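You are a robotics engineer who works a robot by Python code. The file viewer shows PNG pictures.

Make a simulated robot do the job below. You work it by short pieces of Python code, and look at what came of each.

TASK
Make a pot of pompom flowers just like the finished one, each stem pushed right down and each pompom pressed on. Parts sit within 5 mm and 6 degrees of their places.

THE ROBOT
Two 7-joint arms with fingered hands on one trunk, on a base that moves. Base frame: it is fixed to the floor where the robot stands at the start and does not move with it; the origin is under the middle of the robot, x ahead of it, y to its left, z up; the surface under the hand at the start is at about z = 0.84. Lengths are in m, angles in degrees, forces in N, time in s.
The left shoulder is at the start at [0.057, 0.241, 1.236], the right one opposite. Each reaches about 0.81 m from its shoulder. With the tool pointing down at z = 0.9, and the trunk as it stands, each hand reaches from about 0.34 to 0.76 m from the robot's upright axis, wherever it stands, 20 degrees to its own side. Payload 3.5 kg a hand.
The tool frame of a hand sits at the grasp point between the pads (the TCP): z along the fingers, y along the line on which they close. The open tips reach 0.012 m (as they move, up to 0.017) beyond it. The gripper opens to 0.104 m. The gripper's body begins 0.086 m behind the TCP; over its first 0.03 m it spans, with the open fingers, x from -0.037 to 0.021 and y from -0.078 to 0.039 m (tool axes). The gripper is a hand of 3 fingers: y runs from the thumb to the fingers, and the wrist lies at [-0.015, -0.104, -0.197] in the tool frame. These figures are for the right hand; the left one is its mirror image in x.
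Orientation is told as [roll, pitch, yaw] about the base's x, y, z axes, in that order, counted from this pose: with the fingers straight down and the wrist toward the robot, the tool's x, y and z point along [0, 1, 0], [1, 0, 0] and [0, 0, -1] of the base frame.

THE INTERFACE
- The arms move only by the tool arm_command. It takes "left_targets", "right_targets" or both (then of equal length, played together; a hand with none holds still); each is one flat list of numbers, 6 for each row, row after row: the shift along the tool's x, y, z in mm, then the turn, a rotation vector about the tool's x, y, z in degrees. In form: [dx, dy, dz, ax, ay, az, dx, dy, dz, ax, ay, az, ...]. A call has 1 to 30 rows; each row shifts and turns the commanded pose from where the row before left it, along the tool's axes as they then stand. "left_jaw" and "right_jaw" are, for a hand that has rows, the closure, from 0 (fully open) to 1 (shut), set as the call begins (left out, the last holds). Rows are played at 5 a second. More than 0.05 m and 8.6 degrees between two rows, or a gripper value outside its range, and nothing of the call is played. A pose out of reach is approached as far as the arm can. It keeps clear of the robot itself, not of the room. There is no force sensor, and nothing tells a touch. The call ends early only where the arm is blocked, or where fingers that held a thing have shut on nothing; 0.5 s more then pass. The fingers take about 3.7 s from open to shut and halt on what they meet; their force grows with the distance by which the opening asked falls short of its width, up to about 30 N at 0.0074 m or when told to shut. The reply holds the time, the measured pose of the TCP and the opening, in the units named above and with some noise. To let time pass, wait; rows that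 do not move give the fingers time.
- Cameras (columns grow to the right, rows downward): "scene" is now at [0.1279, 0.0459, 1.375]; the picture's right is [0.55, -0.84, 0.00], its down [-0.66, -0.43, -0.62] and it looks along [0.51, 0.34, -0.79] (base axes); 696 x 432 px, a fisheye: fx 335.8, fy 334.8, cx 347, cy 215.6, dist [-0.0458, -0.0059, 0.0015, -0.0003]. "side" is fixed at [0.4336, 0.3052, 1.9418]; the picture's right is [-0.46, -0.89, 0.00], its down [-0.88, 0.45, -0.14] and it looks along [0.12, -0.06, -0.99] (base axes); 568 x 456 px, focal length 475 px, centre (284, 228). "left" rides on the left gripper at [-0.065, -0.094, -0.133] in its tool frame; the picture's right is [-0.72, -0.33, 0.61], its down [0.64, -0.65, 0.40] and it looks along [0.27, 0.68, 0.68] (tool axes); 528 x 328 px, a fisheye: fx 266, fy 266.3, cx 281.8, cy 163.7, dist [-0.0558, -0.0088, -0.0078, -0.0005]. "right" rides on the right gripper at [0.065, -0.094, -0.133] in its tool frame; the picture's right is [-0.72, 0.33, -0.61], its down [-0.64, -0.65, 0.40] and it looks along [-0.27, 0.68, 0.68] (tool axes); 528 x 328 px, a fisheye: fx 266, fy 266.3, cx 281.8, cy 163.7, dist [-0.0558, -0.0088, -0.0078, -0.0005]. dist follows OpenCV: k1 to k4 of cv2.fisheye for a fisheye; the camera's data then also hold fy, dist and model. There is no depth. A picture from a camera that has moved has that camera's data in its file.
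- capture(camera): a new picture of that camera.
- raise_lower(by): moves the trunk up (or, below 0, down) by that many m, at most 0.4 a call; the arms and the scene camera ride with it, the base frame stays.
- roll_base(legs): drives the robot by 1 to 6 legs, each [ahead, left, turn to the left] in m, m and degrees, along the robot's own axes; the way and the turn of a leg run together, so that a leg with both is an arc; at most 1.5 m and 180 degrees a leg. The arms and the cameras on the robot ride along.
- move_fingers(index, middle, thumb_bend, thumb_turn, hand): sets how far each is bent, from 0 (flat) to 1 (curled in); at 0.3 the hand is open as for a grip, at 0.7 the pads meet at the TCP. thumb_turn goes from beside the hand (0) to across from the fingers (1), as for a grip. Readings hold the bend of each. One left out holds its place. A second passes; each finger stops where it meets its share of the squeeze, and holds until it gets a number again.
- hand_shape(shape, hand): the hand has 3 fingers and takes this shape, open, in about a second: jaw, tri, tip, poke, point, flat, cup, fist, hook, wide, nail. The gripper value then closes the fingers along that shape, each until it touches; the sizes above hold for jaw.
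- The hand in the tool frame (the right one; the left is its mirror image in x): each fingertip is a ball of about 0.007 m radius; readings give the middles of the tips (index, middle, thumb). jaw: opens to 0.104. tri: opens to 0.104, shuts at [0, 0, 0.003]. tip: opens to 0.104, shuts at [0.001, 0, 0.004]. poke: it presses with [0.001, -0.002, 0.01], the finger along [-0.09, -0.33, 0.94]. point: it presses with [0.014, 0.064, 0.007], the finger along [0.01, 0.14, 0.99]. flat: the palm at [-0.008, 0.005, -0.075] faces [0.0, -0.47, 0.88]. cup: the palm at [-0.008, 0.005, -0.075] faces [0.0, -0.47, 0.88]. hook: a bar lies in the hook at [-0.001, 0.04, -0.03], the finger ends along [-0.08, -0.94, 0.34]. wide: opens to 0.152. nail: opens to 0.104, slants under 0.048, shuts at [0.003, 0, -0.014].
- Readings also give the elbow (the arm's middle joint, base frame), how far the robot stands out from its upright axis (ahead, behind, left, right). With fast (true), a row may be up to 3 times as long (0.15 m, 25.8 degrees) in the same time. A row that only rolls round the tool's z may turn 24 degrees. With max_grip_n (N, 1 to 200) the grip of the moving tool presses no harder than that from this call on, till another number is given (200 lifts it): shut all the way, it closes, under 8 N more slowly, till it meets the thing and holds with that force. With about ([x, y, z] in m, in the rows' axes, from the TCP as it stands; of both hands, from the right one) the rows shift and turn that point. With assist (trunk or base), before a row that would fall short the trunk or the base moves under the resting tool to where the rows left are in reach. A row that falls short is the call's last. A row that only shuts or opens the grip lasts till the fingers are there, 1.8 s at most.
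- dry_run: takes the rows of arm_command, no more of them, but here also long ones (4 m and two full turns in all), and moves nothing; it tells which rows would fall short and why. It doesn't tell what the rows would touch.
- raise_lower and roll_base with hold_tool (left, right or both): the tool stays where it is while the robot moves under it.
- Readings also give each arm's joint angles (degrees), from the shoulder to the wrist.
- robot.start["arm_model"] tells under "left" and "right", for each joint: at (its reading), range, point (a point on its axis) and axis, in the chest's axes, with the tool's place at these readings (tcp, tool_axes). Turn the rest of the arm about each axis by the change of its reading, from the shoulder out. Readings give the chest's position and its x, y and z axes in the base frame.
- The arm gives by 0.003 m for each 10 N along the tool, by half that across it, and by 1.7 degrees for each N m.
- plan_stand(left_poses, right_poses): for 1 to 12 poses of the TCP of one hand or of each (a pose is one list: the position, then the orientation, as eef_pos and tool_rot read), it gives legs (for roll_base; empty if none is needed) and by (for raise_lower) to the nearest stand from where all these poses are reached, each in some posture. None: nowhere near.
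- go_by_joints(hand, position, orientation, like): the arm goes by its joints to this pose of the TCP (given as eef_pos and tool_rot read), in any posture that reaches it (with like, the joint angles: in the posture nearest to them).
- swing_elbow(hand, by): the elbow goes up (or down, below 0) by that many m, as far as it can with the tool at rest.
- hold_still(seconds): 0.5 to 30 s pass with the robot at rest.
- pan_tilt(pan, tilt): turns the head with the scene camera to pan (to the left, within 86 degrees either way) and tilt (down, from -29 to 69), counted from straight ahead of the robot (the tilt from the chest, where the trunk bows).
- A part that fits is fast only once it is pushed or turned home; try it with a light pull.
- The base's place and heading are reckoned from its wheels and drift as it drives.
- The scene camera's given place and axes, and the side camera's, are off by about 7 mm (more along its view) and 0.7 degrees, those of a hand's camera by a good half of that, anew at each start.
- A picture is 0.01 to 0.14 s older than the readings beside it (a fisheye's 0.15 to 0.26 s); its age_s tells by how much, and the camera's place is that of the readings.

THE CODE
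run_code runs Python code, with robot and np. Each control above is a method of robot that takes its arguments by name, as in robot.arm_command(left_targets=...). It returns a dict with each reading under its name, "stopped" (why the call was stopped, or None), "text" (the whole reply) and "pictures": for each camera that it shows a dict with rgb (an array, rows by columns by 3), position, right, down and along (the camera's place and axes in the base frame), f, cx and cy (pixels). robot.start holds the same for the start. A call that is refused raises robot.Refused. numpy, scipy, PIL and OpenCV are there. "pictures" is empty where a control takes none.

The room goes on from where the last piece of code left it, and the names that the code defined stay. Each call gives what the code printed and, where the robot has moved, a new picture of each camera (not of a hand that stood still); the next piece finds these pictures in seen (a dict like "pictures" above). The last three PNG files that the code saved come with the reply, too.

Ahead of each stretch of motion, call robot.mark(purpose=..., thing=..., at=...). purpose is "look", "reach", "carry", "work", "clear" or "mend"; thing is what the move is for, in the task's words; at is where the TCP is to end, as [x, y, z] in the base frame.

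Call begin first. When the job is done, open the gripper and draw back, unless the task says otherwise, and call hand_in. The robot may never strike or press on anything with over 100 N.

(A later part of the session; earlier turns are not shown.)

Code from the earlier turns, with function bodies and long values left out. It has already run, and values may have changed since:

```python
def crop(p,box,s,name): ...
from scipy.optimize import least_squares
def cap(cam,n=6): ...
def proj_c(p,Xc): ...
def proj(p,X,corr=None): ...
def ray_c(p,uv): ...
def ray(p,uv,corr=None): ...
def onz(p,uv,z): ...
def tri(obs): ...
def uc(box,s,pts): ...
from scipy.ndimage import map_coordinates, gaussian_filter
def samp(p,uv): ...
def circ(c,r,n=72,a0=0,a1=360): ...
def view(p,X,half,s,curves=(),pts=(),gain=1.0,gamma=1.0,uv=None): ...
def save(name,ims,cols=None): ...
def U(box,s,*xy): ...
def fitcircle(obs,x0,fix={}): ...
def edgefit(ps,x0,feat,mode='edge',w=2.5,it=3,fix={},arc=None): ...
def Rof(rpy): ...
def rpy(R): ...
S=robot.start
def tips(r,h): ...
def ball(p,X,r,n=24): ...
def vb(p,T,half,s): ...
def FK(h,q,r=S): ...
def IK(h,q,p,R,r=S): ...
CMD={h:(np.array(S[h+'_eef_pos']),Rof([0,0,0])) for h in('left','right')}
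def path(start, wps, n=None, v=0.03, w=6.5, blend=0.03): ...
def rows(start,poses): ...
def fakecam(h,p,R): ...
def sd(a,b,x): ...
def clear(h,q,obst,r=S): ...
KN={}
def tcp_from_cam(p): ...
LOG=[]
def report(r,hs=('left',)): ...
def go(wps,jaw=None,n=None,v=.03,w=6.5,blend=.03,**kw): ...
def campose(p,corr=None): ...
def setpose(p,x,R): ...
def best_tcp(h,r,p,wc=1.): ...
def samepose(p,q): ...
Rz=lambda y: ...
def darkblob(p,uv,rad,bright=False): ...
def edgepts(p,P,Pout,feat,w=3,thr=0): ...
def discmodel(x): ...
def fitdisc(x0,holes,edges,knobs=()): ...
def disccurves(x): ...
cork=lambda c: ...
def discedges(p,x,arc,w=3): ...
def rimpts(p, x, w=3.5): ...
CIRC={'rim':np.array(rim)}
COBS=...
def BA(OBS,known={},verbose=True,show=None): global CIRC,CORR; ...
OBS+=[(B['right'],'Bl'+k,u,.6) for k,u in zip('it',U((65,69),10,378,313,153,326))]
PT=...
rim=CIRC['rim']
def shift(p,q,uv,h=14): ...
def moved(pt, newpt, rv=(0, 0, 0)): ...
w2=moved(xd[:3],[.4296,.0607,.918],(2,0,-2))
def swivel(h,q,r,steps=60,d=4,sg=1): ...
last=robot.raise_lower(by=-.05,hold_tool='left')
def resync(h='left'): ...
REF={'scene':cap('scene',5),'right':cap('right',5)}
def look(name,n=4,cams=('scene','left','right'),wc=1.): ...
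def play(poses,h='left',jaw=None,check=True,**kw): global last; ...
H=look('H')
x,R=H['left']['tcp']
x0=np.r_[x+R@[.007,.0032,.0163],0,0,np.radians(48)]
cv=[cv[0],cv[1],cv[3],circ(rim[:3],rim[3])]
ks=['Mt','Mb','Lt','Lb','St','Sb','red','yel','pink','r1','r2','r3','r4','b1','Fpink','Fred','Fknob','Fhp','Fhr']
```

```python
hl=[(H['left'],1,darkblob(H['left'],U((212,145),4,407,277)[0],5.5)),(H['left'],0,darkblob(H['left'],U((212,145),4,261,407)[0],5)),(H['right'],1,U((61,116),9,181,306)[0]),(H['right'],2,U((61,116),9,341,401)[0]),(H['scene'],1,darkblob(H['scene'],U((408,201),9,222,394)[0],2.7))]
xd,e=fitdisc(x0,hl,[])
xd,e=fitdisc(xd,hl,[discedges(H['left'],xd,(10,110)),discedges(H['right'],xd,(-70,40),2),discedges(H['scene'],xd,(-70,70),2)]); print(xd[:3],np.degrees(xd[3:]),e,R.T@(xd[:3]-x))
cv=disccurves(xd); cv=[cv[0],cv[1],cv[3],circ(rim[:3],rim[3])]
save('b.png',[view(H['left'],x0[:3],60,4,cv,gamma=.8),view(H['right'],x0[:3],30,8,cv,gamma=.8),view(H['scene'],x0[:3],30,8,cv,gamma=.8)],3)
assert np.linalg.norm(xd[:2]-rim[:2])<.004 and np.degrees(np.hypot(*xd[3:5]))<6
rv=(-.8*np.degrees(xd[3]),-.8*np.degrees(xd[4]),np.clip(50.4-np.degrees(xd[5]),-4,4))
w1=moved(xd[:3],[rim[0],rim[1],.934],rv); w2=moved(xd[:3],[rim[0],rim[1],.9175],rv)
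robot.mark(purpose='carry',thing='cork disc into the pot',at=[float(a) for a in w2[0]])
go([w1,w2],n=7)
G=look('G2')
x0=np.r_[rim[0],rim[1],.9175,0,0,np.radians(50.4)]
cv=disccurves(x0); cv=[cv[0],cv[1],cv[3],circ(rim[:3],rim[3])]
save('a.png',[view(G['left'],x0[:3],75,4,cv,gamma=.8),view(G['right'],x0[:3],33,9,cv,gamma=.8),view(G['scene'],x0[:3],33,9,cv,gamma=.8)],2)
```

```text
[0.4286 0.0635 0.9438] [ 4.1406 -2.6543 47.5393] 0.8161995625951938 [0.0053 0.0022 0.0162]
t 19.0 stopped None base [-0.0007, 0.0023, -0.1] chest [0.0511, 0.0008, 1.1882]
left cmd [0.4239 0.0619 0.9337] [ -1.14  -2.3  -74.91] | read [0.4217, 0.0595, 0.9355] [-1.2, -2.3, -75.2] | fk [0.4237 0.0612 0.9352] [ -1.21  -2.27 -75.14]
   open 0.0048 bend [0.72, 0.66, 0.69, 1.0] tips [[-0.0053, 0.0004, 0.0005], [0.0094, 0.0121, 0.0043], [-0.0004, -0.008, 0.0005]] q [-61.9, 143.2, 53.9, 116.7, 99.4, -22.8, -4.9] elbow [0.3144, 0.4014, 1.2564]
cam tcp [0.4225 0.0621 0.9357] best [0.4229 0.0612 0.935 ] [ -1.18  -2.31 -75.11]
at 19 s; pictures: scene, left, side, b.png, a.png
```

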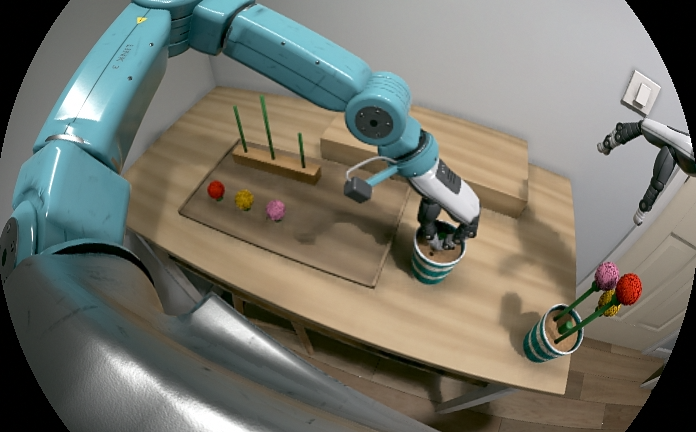

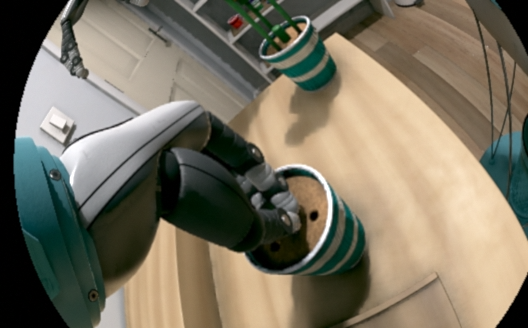

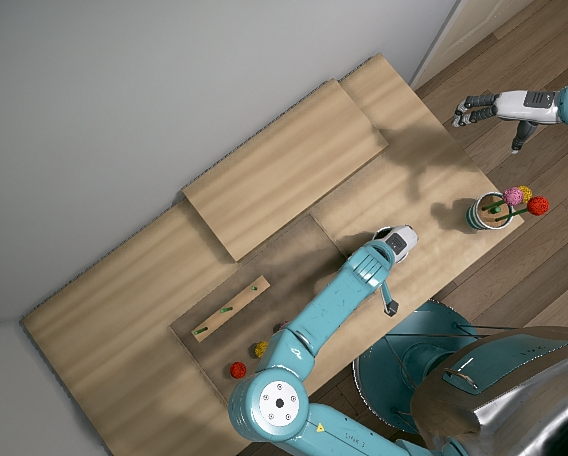

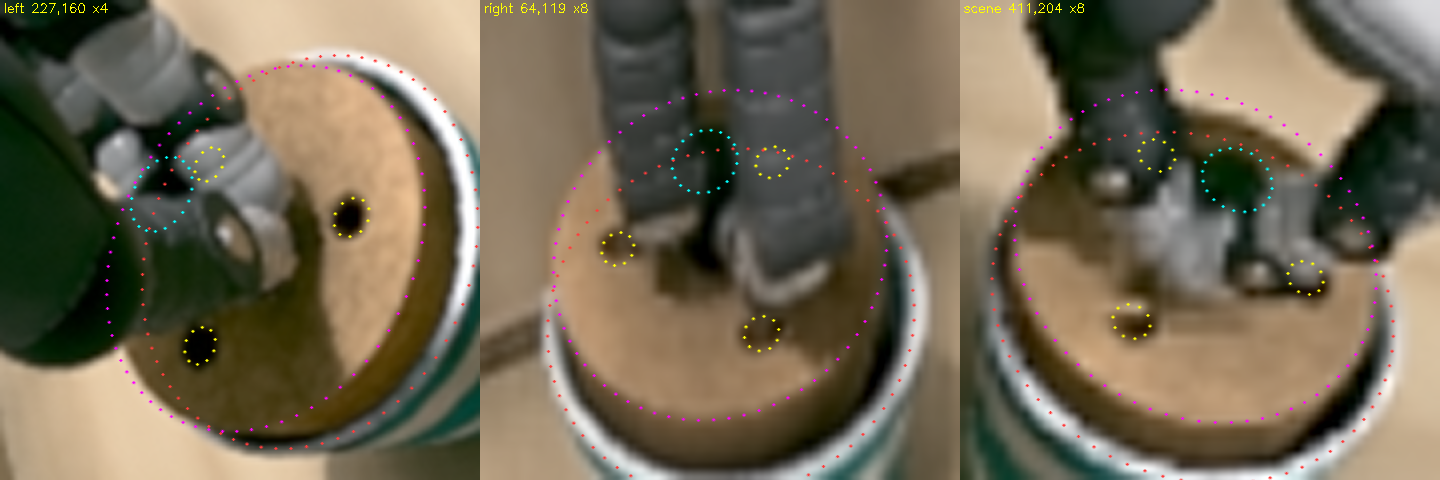

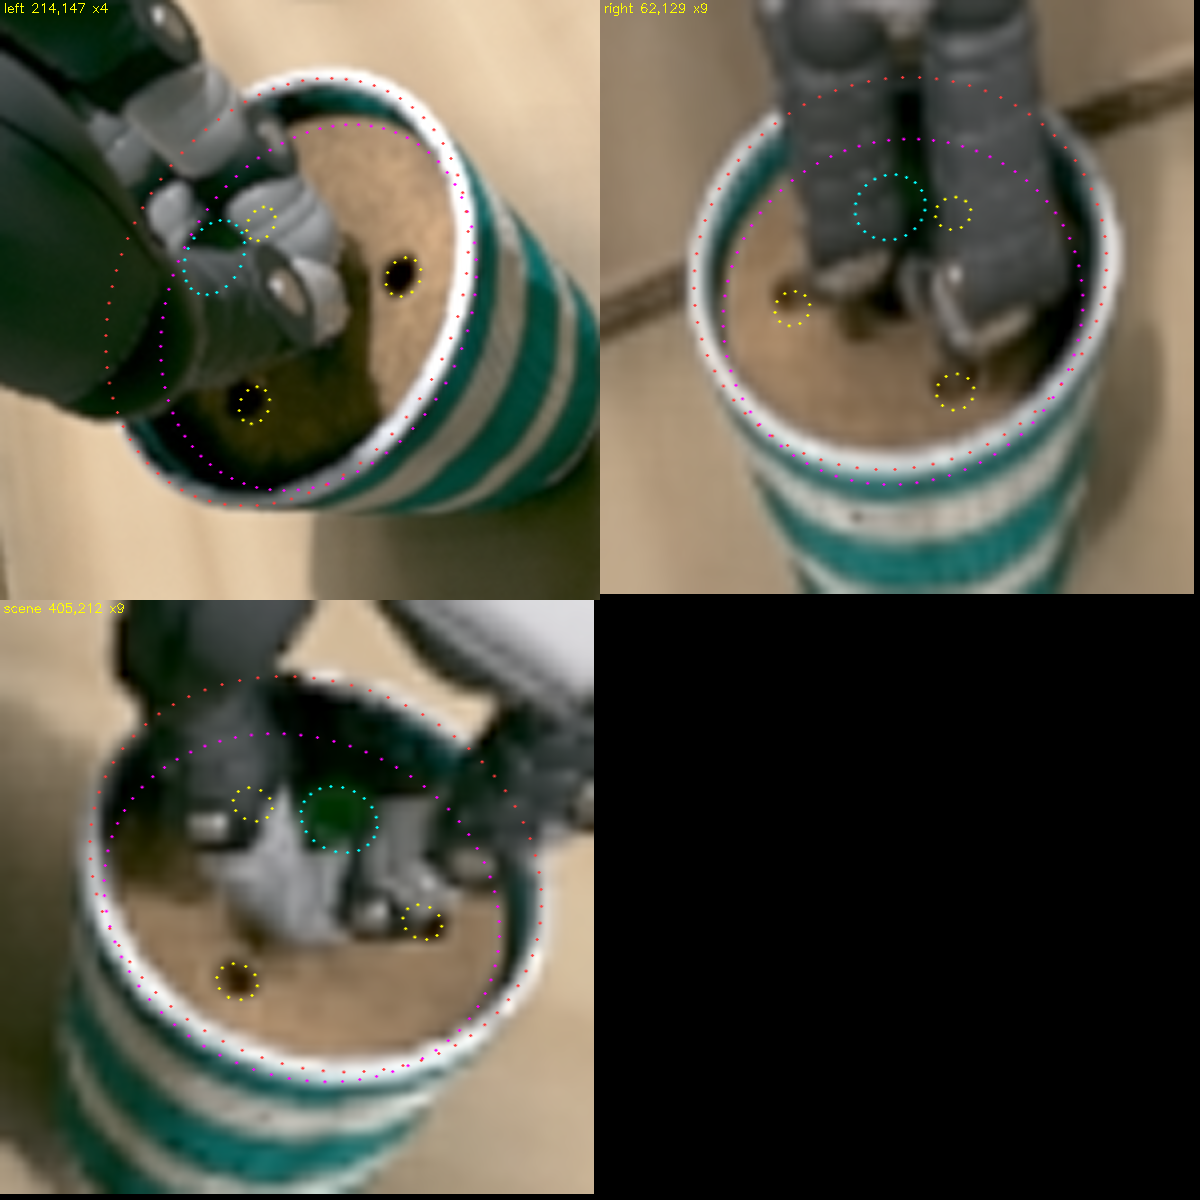

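```python
def dz(d,dx=0,dy=0): return (CMD['left'][0]+[dx,dy,d],CMD['left'][1])
def mark(purpose,thing,w): robot.mark(purpose=purpose,thing=thing,at=[round(float(a),4) for a in (w[0] if isinstance(w,tuple) else w)])
w=dz(-.005); mark('work','press the cork disc home in the pot',w)
go([w],n=4)
I=look('I',wc=0)
def holes_now(Q,ref,idx,rad={'left':5,'scene':2.7,'right':2.5}):
    return {c:darkblob(Q[c],proj(Q[c],ref),rad[c]) for c in idx}
Hh=discmodel(x0)[1]
for Q in (G,I):
    u=holes_now(Q,Hh[1]+[0,0,.001],['left','scene','right']); print(u,tri([(Q[c],u[c]) for c in u]))
save('a.png',[view(Q[c],x0[:3],h,s,cv,gamma=.8) for Q in(G,I) for c,h,s in(('left',60,4),('right',30,8),('scene',30,8))],3)
```

```text
t 20.2 stopped None base [-0.0007, 0.0023, -0.1] chest [0.0501, -0.0012, 1.1893]
left cmd [0.4239 0.0619 0.9287] [ -1.14  -2.3  -74.91] | read [0.4238, 0.059, 0.9332] [-1.0, -2.5, -75.1] | fk [0.4223 0.0591 0.9343] [ -1.06  -2.45 -75.09]
   open 0.0051 bend [0.73, 0.67, 0.69, 1.0] tips [[-0.0053, 0.0004, 0.0005], [0.01, 0.0115, 0.0029], [0.0004, -0.0082, 0.0029]] q [-61.9, 143.3, 53.4, 116.9, 98.4, -22.1, -4.1] elbow [0.3151, 0.4013, 1.2554]
cam tcp [0.423  0.0607 0.9347] best [0.423  0.0596 0.9341] [ -0.97  -2.5  -75.1 ]
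{'left': array([313.2839, 215.4115]), 'scene': array([431.3737, 252.7575]), 'right': array([ 83.9446, 160.6901])} [0.4098 0.0645 0.9196]
{'left': array([312.0695, 215.6615]), 'scene': array([431.4954, 252.6509]), 'right': array([ 84.1312, 160.8195])} [0.41   0.064  0.9201]
at 20 s; pictures: scene, side, a.png
```

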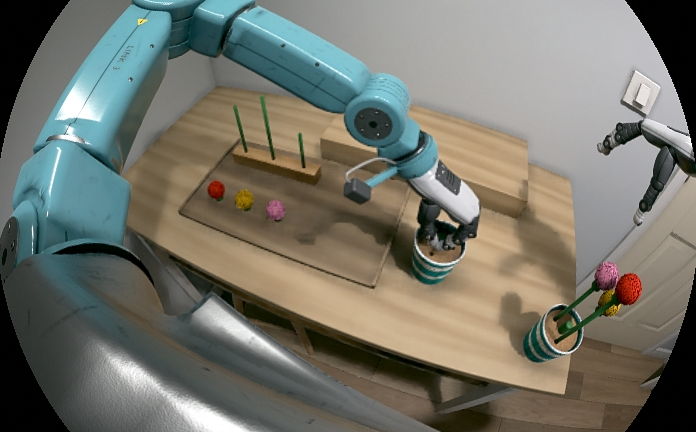

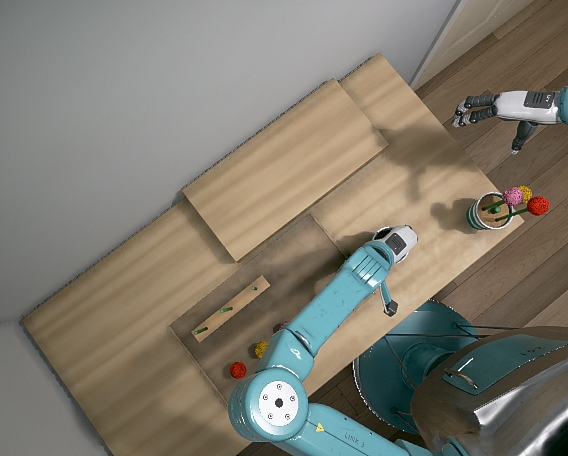

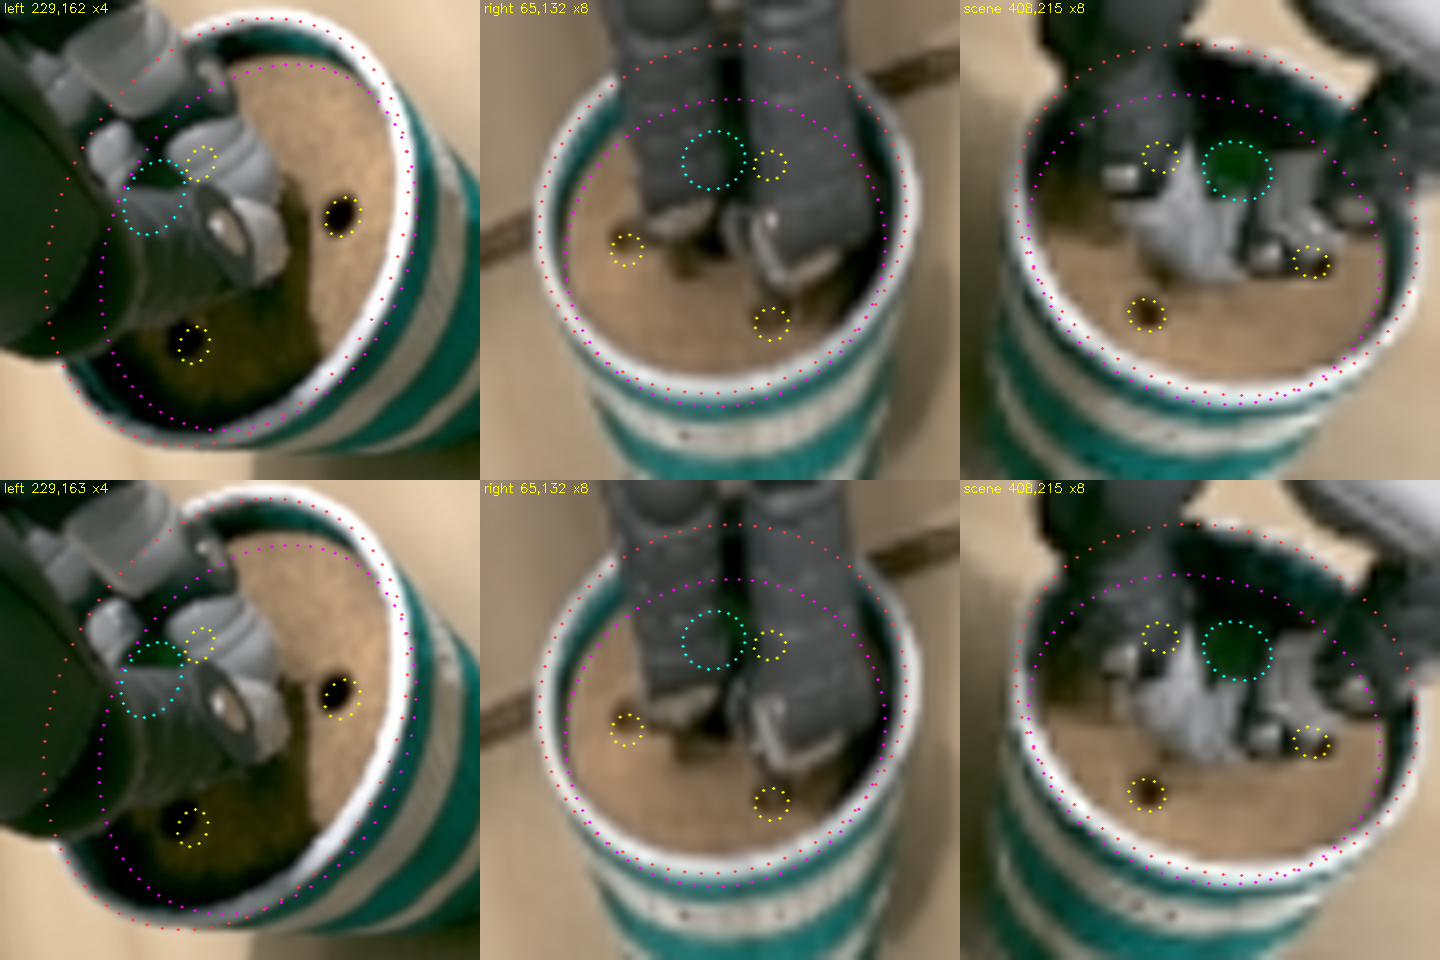

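```python
w=(np.array([.426,.075,.99]),Rz(-70)); mark('clear','cork disc',w)
p,R=CMD['left']
ps=[(p+[0,0,.003],R),(p+[0,0,.006],R),(p+[0,0,.007],R),(p+[0,0,.007],R)]
play(ps+path(ps[-1],[(p+[0,0,.045],R),w],n=6),jaw=.74)
last=robot.hand_shape(shape='tri',hand='left'); report(last)
J=look('J',5,cams=('scene','left','right','side'))
x0=np.r_[rim[0],rim[1],.92,0,0,np.radians(50.4)]
cv=disccurves(x0); cv=[cv[0],cv[1],cv[3],circ(rim[:3],rim[3])]
save('a.png',[view(J['left'],x0[:3],50,6,cv,gamma=.8),view(J['right'],x0[:3],30,10,cv,gamma=.8),view(J['scene'],x0[:3],30,10,cv,gamma=.8),view(J['left'],0,100,3,uv=(250,205))],2)
```

```text
t 22.6 stopped None base [-0.0007, 0.0023, -0.1] chest [0.0508, 0.0008, 1.1885]
left cmd [0.426 0.075 0.99 ] [  0.   0. -70.] | read [0.4255, 0.0743, 0.9893] [0.0, 0.2, -70.2] | fk [0.4239 0.0749 0.9889] [  0.03   0.16 -70.2 ]
   open 0.0292 bend [0.6, 0.6, 0.58, 1.0] tips [[-0.0062, 0.0213, 0.0043], [0.0109, 0.0201, 0.0024], [0.0001, -0.0216, 0.0032]] q [-51.8, 141.3, 54.2, 120.5, 101.5, -28.6, 2.6] elbow [0.2957, 0.4123, 1.2964]
t 23.5 stopped None base [-0.0007, 0.0023, -0.1] chest [0.0508, 0.0008, 1.1885]
left cmd [0.426 0.075 0.99 ] [  0.   0. -70.] | read [0.4256, 0.0743, 0.9894] [0.0, 0.2, -70.2] | fk [0.424  0.0752 0.989 ] [ -0.02   0.11 -70.15]
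   open 0.0977 bend [0.32, 0.31, 0.34, 0.97] tips [[-0.0083, 0.0565, 0.0038], [0.009, 0.0584, 0.0051], [-0.0009, -0.0578, 0.002]] q [-51.8, 141.2, 54.2, 120.5, 101.6, -28.6, 2.5] elbow [0.2961, 0.4096, 1.2953]
cam tcp [0.4244 0.0748 0.9894] best [0.425  0.0748 0.9894] [  0.03   0.11 -70.12]
at 35 s; pictures: scene, left, side, a.png
```

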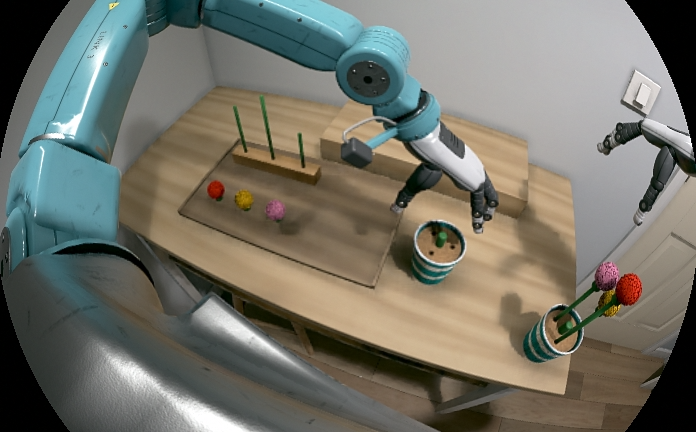

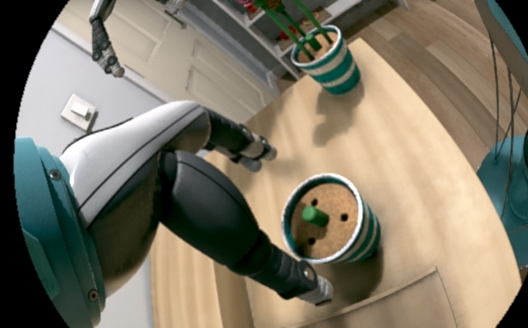

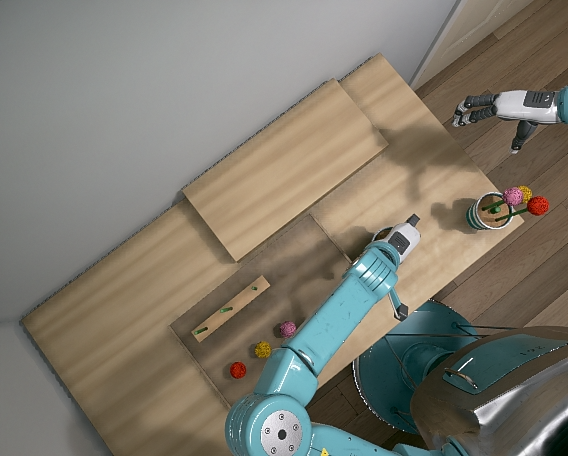

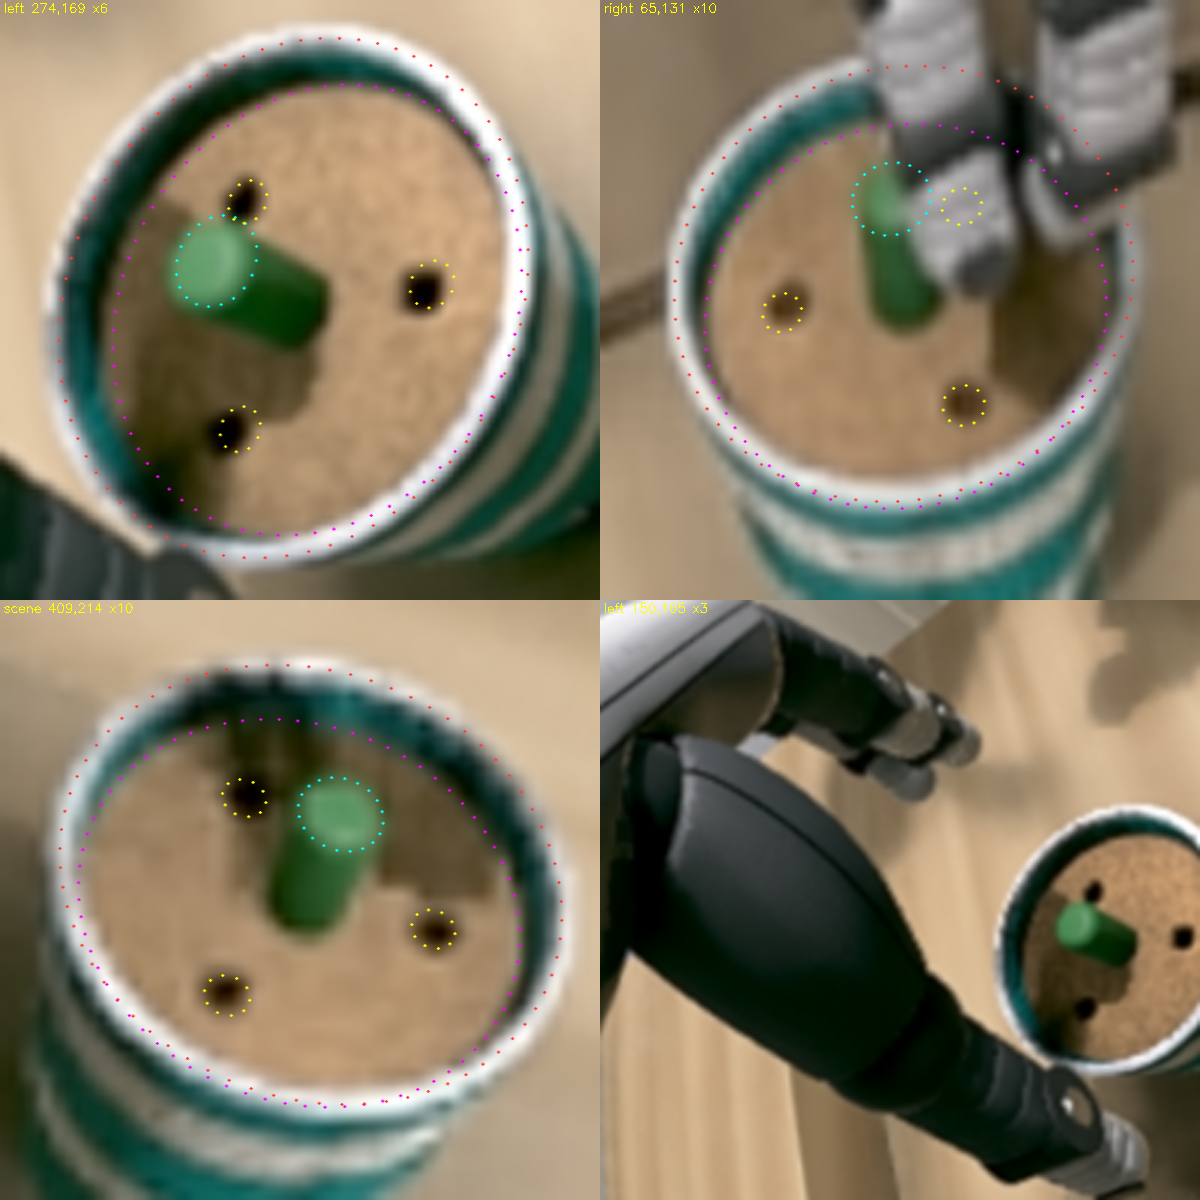

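```python
Hh=discmodel(x0)[1]
for c,rad,idx in(('left',4.2,(1,)),('scene',2.7,(1,2)),('right',2.6,(1,2))):
    for i in idx: OBS.append((J[c],'p%d'%i,darkblob(J[c],proj(J[c],Hh[i]),rad),.25))
OBS+=[(J['left'],k,u,.35) for k,u in zip(['p0','p2','pk'],U((274,169),6,230,431,243,203,208,268))]
OBS+=[(J['scene'],k,u,.35) for k,u in zip(['p0','pk'],U((409,214),10,246,198,343,218))]
OBS+=[(H['scene'],k,u,.5) for k,u in zip(['Mt','Mb','Lt','Lb','St','Sb','red','yel','pink'],U((190,85),5,224,106,280,332,357,55,416,368,548,243,569,408,130,523,270,570,429,624))]
OBS+=[(H['scene'],k,u,.5) for k,u in zip(['Fpink','Fred','Fknob','Fhp','Fhr'],U((510,240),5,486,180,595,246,296,427,227,398,231,510))]
COBS+=[(p,'rim',rimpts(p,rim),.7) for p in (J['left'],J['scene'],J['right'])]
PT=BA(OBS,KN,show=['St','Sb','Lt','Lb','Mt','Mb','red','yel','pink','p0','p1','p2','pk','Fknob','Fhp','Fhr','Fred','Fpink','Fyel']); rim=CIRC['rim']
tg=np.r_[PT['St'][:2],.985]; ys=-15
mark('reach','short stem',np.r_[PT['St'][:2],.955])
go([((.47,.33,1.015),Rz(-20)),(tg+[0,0,.01],Rz(ys)),(tg,Rz(ys))],jaw=.82)
K=look('K',2)
x,R=K['left']['tcp']; T=x+np.array(last['left_fingertips'])@R.T
line=lambda a,b,n=20:np.linspace(a,b,n)
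save('a.png',[view(K[c],PT['St'],h,s,[ball(K[c],t,.007) for t in T]+[line(PT['Sb'],PT['St'])],gamma=.8) for c,h,s in(('left',75,4),('right',30,10),('scene',37,8))],2)
```

```text
scene [  0.5   5.8 -21.3] [-0.69  0.47  0.13]
side [-5.6 -2.5 -5.5] [-0.03 -0.19  0.04]
left [ 3.2  2.  -1.3] [-0.13  0.26 -0.16]
right [-1.8  2.  -9.2] [-0.44  0.11  0.36]
Aleft [-0.1 -0.2 -0.2] [ 0.04  0.   -0.01]
Aright [-0.1  0.1 -0. ] [-0. -0. -0.]
Bleft [-0.1  0.3 -0. ] [-0.01  0.01 -0.  ]
Bright [ 0.2 -0.3  0.1] [0.01 0.03 0.03]
Fleft [-0.6  0.4  0.2] [-0.05 -0.02  0.01]
Cleft [ 0.2 -0.3 -0.2] [ 0.02  0.01 -0.  ]
Eleft [ 0.1 -0.3  0.3] [ 0.01 -0.03  0.  ]
Jleft [ 0.6  0.2 -0.1] [-0.02  0.04 -0.01]
Hscene [-0.1 -0.   0.1] [-0.   -0.01  0.01]
Hright [-0.1  0.2 -0.1] [-0.02 -0.02 -0.02]
St [0.4822 0.3625 0.9621] [('scene', 0.27), ('side', 0.31), ('Aleft', 0.26), ('Aright', 0.35), ('Bleft', 0.17), ('Hscene', 0.08)]
Sb [0.4825 0.3624 0.8776] [('scene', 0.38), ('Aleft', 0.16), ('Aright', 0.16), ('Hscene', 0.17)]
Lt [0.4686 0.4314 1.0311] [('scene', 0.35), ('side', 0.31), ('Aleft', 0.34), ('Aright', 0.51), ('Bright', 0.07), ('Hscene', 0.21)]
Lb [0.4684 0.4313 0.8782] [('scene', 0.07), ('side', 0.22), ('Aleft', 0.15), ('Aright', 0.31), ('Bleft', 0.5), ('Hscene', 0.31)]
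Mt [0.4548 0.4998 0.9963] [('scene', 0.25), ('side', 0.11), ('Aright', 0.06), ('Bright', 0.06), ('Hscene', 0.24)]
Mb [0.4539 0.499  0.8793] [('scene', 0.43), ('side', 0.21), ('Aleft', 0.16), ('Aright', 0.34), ('Bleft', 0.49), ('Hscene', 0.24)]
red [0.3424 0.4774 0.8746] [('scene', 0.15), ('Aleft', 0.13), ('Aright', 0.08), ('Bright', 0.16), ('Hscene', 0.08)]
yel [0.3562 0.4083 0.8759] [('scene', 0.28), ('side', 0.0), ('Aleft', 0.17), ('Aright', 0.12), ('Bright', 0.13), ('Hscene', 0.12)]
pink [0.3699 0.3397 0.8756] [('scene', 0.47), ('side', 0.16), ('Aleft', 0.24), ('Aright', 0.21), ('Bright', 0.03), ('Hscene', 0.1)]
p0 [0.4441 0.0767 0.9188] [('Jleft', 0.06), ('Hscene', 0.11)]
p1 [0.4097 0.0649 0.9193] [('Jleft', 0.03), ('Hscene', 0.07), ('Hright', 0.09)]
p2 [0.4373 0.0409 0.9195] [('Hscene', 0.42), ('Hright', 0.02), ('Jleft', 0.51)]
pk [0.4315 0.0603 0.9419] [('Jleft', 0.04), ('Hscene', 0.07)]
Fknob [ 0.3918 -0.1782  0.944 ] [('scene', 0.16), ('side', 0.07), ('Aright', 0.17), ('Fleft', 0.17), ('Hscene', 0.08)]
Fhp [ 0.4058 -0.1625  0.9193] [('scene', 0.14), ('side', 0.05), ('Aright', 0.26), ('Fleft', 0.38), ('Hscene', 0.04)]
Fhr [ 0.3716 -0.1756  0.9192] [('scene', 0.05), ('side', 0.12), ('Aright', 0.05), ('Fleft', 0.1), ('Hscene', 0.06)]
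Fred [ 0.371  -0.174   1.0932] [('scene', 0.05), ('side', 0.26), ('Aright', 0.2), ('Hscene', 0.27)]
Fpink [ 0.4058 -0.1614  1.0571] [('scene', 0.25), ('side', 0.35), ('Aright', 0.24), ('Fleft', 0.16), ('Hscene', 0.24)]
Fyel [ 0.3972 -0.2008  1.019 ] [('side', 0.83), ('Fleft', 0.85)]
{'rim': array([0.4295, 0.0603, 0.9287, 0.0393])} [('scene', 0.18), ('side', 0.13), ('Aleft', 0.17), ('Aright', 0.11), ('Bleft', 0.18), ('Bright', 0.18), ('Cleft', 0.45), ('Eleft', 0.58), ('Fleft', 0.18), ('Jleft', 0.21), ('Hscene', 0.15), ('Hright', 0.14)]
t 39.5 stopped None base [-0.0007, 0.0023, -0.1] chest [0.0509, 0.0008, 1.188]
left cmd [0.4822 0.3625 0.985 ] [  0.   0. -15.] | read [0.4818, 0.3621, 0.9858] [0.2, 0.1, -15.0] | fk [0.4816 0.3626 0.985 ] [  0.26   0.07 -15.11]
   open 0.0182 bend [0.63, 0.64, 0.64, 1.0] tips [[-0.0078, 0.0159, 0.0041], [0.0097, 0.0158, 0.0034], [0.0006, -0.0174, 0.0031]] q [-32.3, 102.4, 34.0, 116.8, 79.2, -45.2, 26.5] elbow [0.14, 0.5319, 1.2319]
cam tcp [0.4818 0.3632 0.9859] best [0.4818 0.3626 0.9854] [  0.23   0.06 -15.04]
at 40 s; pictures: scene, left, side, a.png
```

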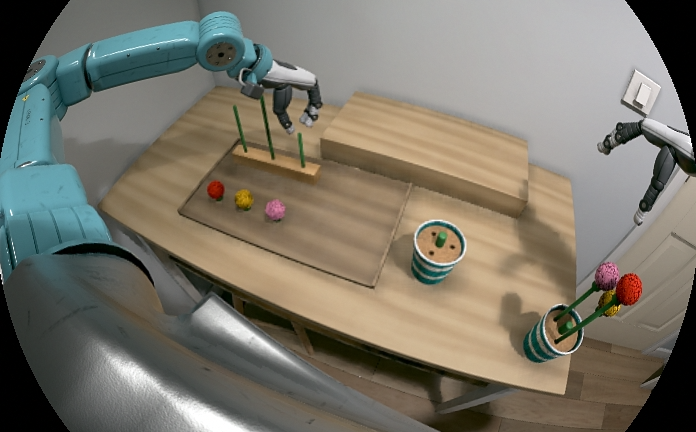

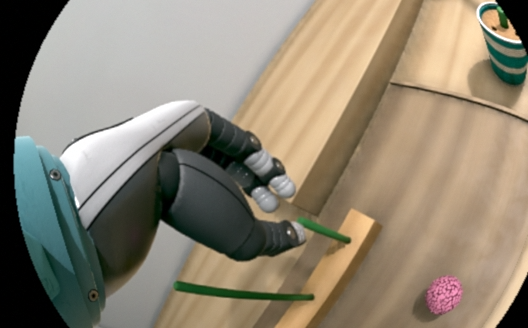

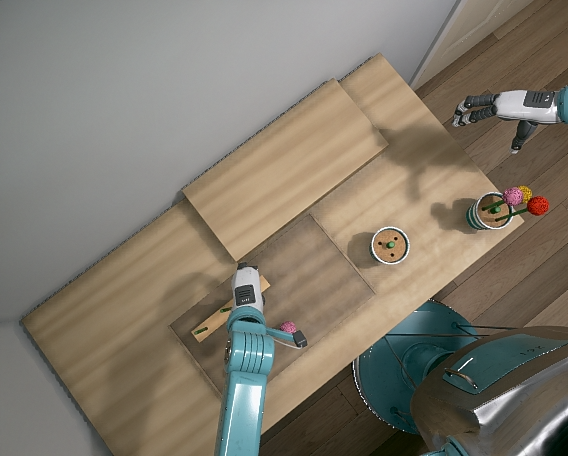

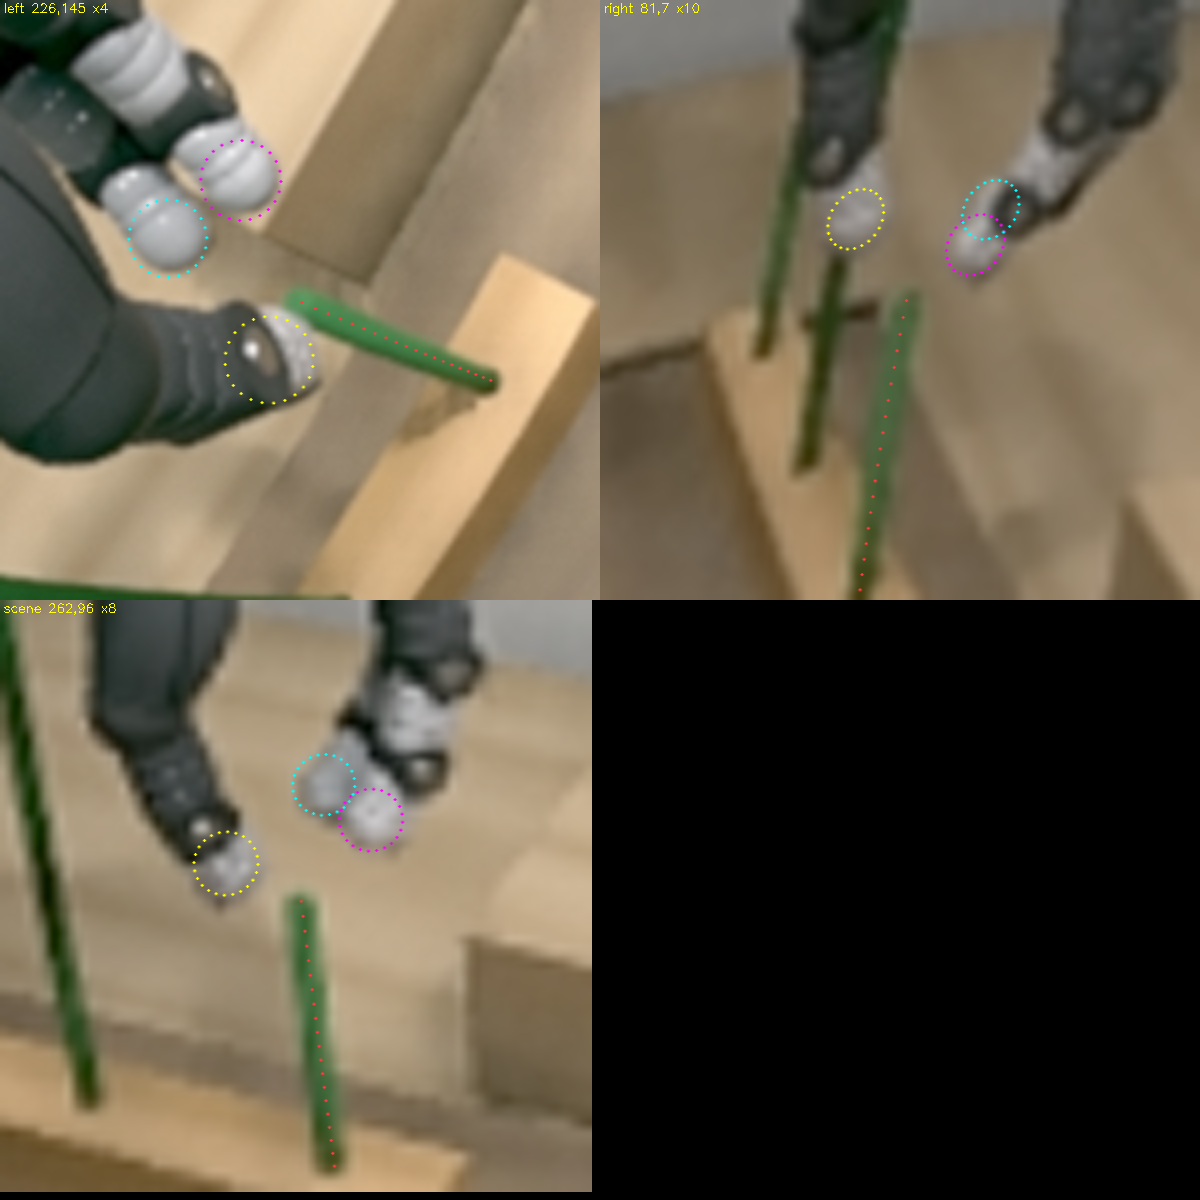

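```python
st=tri([(K['left'],U((226,145),4,301,302)[0]),(K['right'],U((81,7),10,307,299)[0]),(K['scene'],U((262,96),8,299,301)[0])]); print(st,R.T@(st-x))
gx=np.array([.0005,.0018,-.008])
w=(CMD['left'][0]+(st-R@gx-x),Rz(ys)); mark('reach','short stem',w)
go([w],jaw=.86,n=5)
play([CMD['left']],jaw=1,max_grip_n=6)
L=look('L',1)
def tipsnow(Q):
    x,R=Q['left']['tcp']; return x+np.array(last['left_fingertips'])@R.T
T=tipsnow(L)
save('a.png',[view(L[c],PT['St']-[0,0,.02],h,s,[line(PT['Sb'],PT['St'])],gamma=.8) for c,h,s in(('left',60,5),('right',30,10),('scene',30,10))],2)
```

```text
[0.4821 0.3627 0.9623] [0.0001 0.0002 0.0231]
t 41.0 stopped None base [-0.0007, 0.0023, -0.1] chest [0.0508, 0.0008, 1.188]
left cmd [0.4805 0.3627 0.9539] [  0.   0. -15.] | read [0.4801, 0.3615, 0.9536] [0.2, 0.1, -15.0] | fk [0.4802 0.3628 0.9539] [  0.31   0.05 -15.08]
   open 0.0144 bend [0.63, 0.64, 0.65, 1.0] tips [[-0.0079, 0.0152, 0.0047], [0.0091, 0.0149, 0.0042], [0.0006, -0.0174, 0.0031]] q [-36.3, 103.1, 31.8, 116.7, 74.0, -40.1, 29.9] elbow [0.1455, 0.5279, 1.23]
t 42.5 stopped None base [-0.0007, 0.0023, -0.1] chest [0.0509, 0.0008, 1.188]
left cmd [0.4805 0.3627 0.9539] [  0.   0. -15.] | read [0.4802, 0.3617, 0.9537] [0.2, 0.1, -15.0] | fk [0.4795 0.3622 0.9536] [  0.24   0.19 -15.12]
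   open 0.0001 bend [0.71, 0.71, 0.7, 1.0] tips [[-0.0079, 0.0035, 0.0053], [0.0094, 0.0051, 0.0028], [-0.0004, -0.0028, 0.0018]] q [-36.3, 103.1, 31.8, 116.8, 74.1, -40.2, 29.9] elbow [0.1455, 0.5279, 1.23]
cam tcp [0.4801 0.3624 0.9536] best [0.4801 0.3623 0.9537] [  0.2    0.1  -15.06]
at 42 s; pictures: scene, left, side, a.png
```

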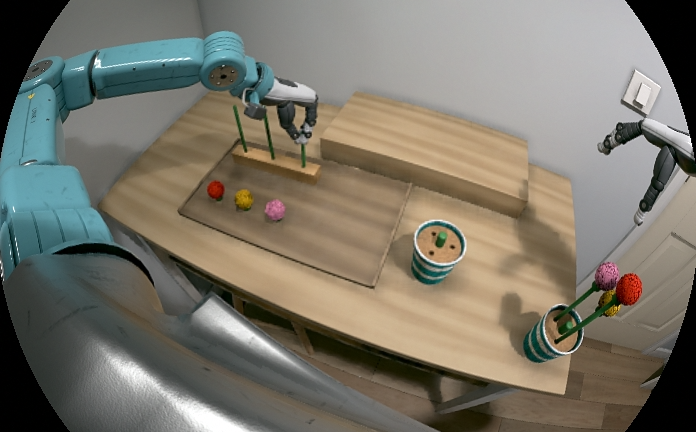

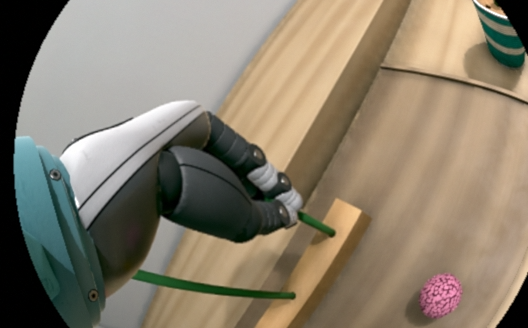

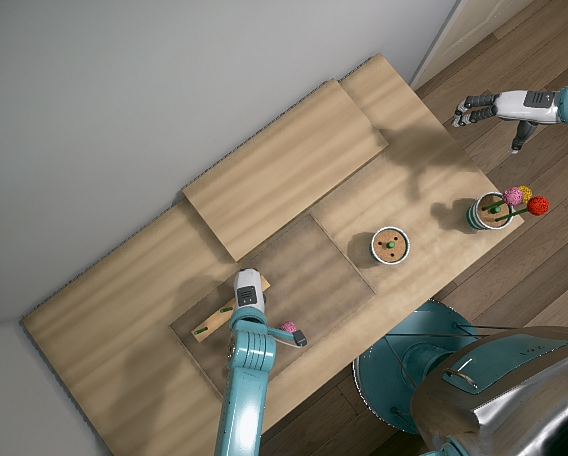

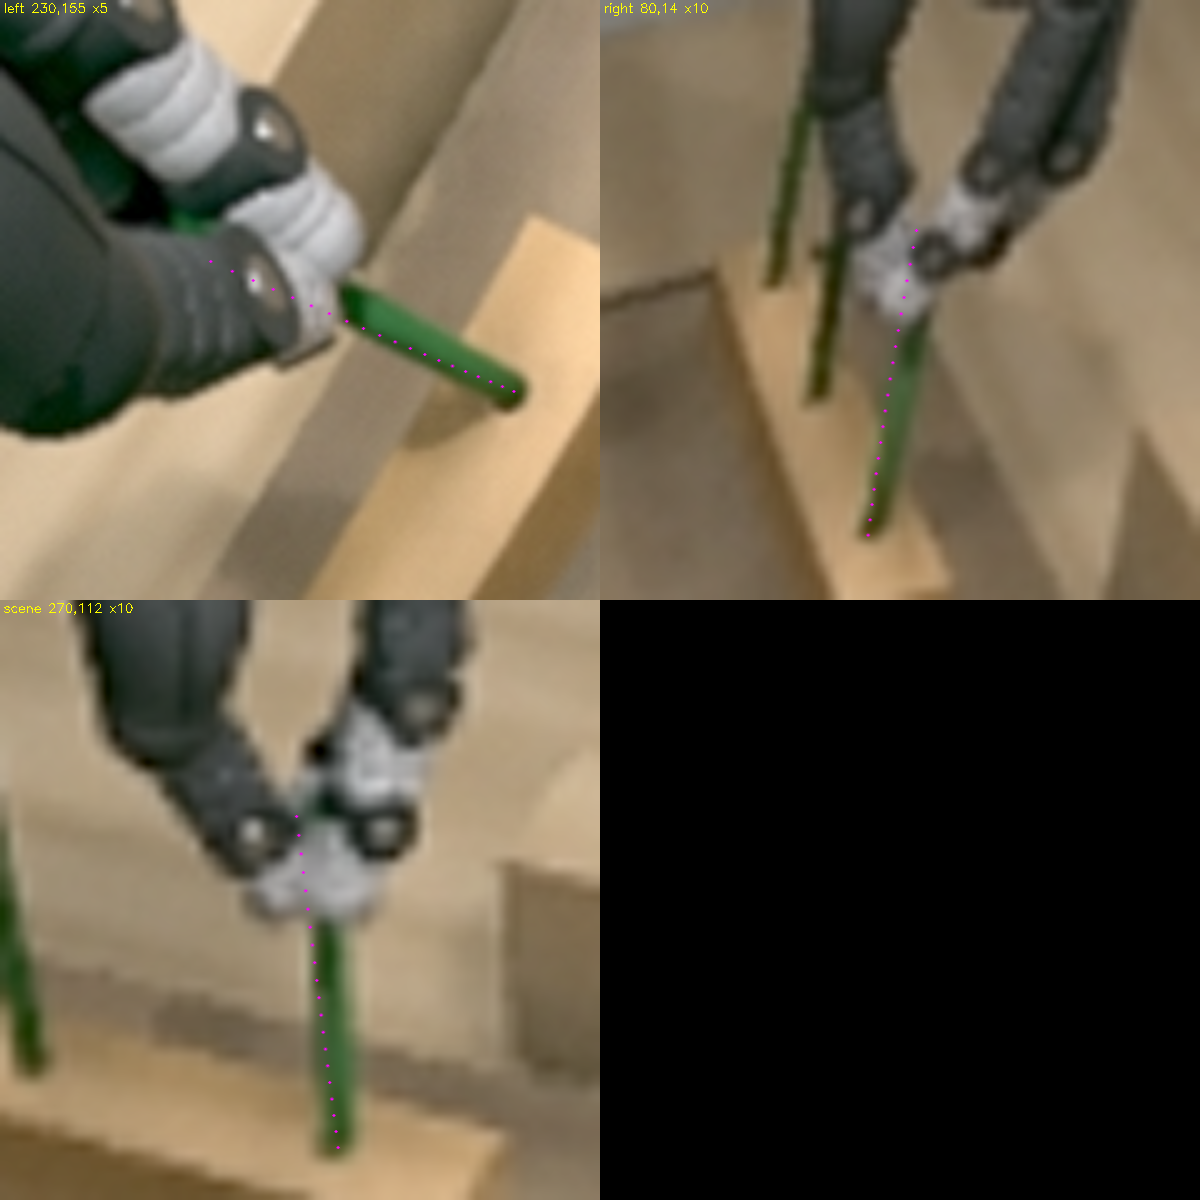

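```python
def stempts(p,a,b,n=30,w=None):
    P=np.linspace(a,b,n); u=proj(p,P); ut=np.gradient(u,axis=0); nn=np.c_[ut[:,1],-ut[:,0]]; nn/=np.linalg.norm(nn,axis=1)[:,None]
    o=campose(p)[0]; out=[]
    for i in range(n):
        s=np.cross(P[i]-o,np.array(b)-a); s/=np.linalg.norm(s); pw=abs((proj(p,P[i]+.003*s)-proj(p,P[i]-.003*s))@nn[i])
        ww=w or pw*1.2+2
        t=np.linspace(-ww,ww,41); c=samp(p,u[i]+t[:,None]*nn[i]); g=gaussian_filter((c[:,1]-np.maximum(c[:,0],c[:,2]))/(c.sum(1)+30),2)
        if g.max()<.05: continue
        m=g>g.max()*.5; q=u[i]+nn[i]*t[m].mean(); ok=True
        for _ in range(2):
            t=np.linspace(-(pw/2+2.6),pw/2+2.6,41); c=samp(p,q+t[:,None]*nn[i]); f=c[:,0]-.5*c[:,1]; l,r_=f[:3].mean(),f[-3:].mean()
            if min(l,r_)<14 or max(l,r_)/min(l,r_)>1.6: ok=False; break
            cov=1-f/np.interp(t,[-pw/4,pw/4],[l,r_]); wd=cov.sum()*(t[1]-t[0]); cov=np.clip((cov/np.percentile(cov,90)-.2)/.6,0,1)
            q=q+nn[i]*(cov*t).sum()/cov.sum()
        if ok and .65*pw<wd<1.35*pw+.3 and 2<q[0]<p['rgb'].shape[1]-3 and 2<q[1]<p['rgb'].shape[0]-3: out.append(q)
    return np.array(out).reshape(-1,2)
def fitstem(ps,a,b,it=2,verbose=True,w=None):
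    a=np.array(a,float); b=np.array(b,float)
    for k in range(it):
        obs=[(p,stempts(p,a,b,w=w if k==0 else None)) for p in ps]; obs=[o for o in obs if len(o[1])]; rs=[(p,)+ray(p,uv) for p,uv in obs]
        def f(x):
            A_,B_=np.r_[x[:2],a[2]],np.r_[x[2:],b[2]]; o_=[]
            for p,o,d in rs:
                n=np.cross(A_-o,B_-o); o_.append(d@n/np.linalg.norm(n)*p['f'])
            return np.concatenate(o_+[(x-np.r_[a[:2],b[:2]])*5])
        s=least_squares(f,np.r_[a[:2],b[:2]],loss='cauchy',f_scale=.3,x_scale=1e-3); a[:2],b[:2]=s.x[:2],s.x[2:]
    if verbose: print('stem',a,b,'lean deg',np.degrees((b-a)[:2]/(b-a)[2]).round(2),[(p['cam'],len(u)) for p,u in obs],'med res',np.median(np.abs(s.fun)).round(2))
    return a,b
al=lambda Q:[Q[c] for c in('left','right','scene')]
a,b=fitstem(al(L),PT['Sb']+[0,0,.004],[.486,.3615,.935])
gp=a+(b-a)*(.950-a[2])/(b-a)[2]; x,R=L['left']['tcp']; print('grip point',gp,R.T@(gp-x))
w=moved(gp,[PT['Sb'][0],PT['Sb'][1],.962])
mark('carry','short stem into the pot',np.r_[PT['p2'][:2],.995])
go([moved(gp,[PT['Sb'][0],PT['Sb'][1],.954]),w],n=4)
M=look('M',1)
a,b=fitstem(al(M),PT['Sb']+[0,0,.004],np.r_[PT['Sb'][:2],.945])
save('a.png',[view(M[c],PT['St']-[0,0,.02],h,s,[line(a,b)],gamma=.8) for c,h,s in(('left',60,5),('right',30,10),('scene',30,10))],2)
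```

```text
stem [0.4829 0.3623 0.8816] [0.4866 0.3609 0.935 ] lean deg [ 3.99 -1.48] [('left', 20), ('right', 17), ('scene', 29)] med res 0.06
grip point [0.4877 0.3605 0.95  ] [0.0003 0.0078 0.0037]
t 43.8 stopped None base [-0.0007, 0.0023, -0.1] chest [0.051, 0.0008, 1.188]
left cmd [0.4753 0.3646 0.9659] [  0.   0. -15.] | read [0.4762, 0.3642, 0.9662] [0.2, 0.0, -15.0] | fk [0.4765 0.3654 0.9668] [  0.38  -0.09 -15.14]
   open 0.0001 bend [0.71, 0.71, 0.7, 1.0] tips [[-0.0089, 0.0028, 0.003], [0.0094, 0.0051, 0.0028], [-0.0004, -0.0028, 0.0018]] q [-33.4, 101.1, 32.1, 117.6, 75.8, -43.1, 27.6] elbow [0.1369, 0.5333, 1.2245]
cam tcp [0.4752 0.3652 0.9656] best [0.4758 0.3649 0.9661] [  0.25  -0.04 -15.08]
stem [0.4809 0.3615 0.8816] [0.4836 0.3624 0.945 ] lean deg [2.4  0.79] [('left', 19), ('right', 16), ('scene', 29)] med res 0.09
at 44 s; pictures: scene, left, side, a.png
```

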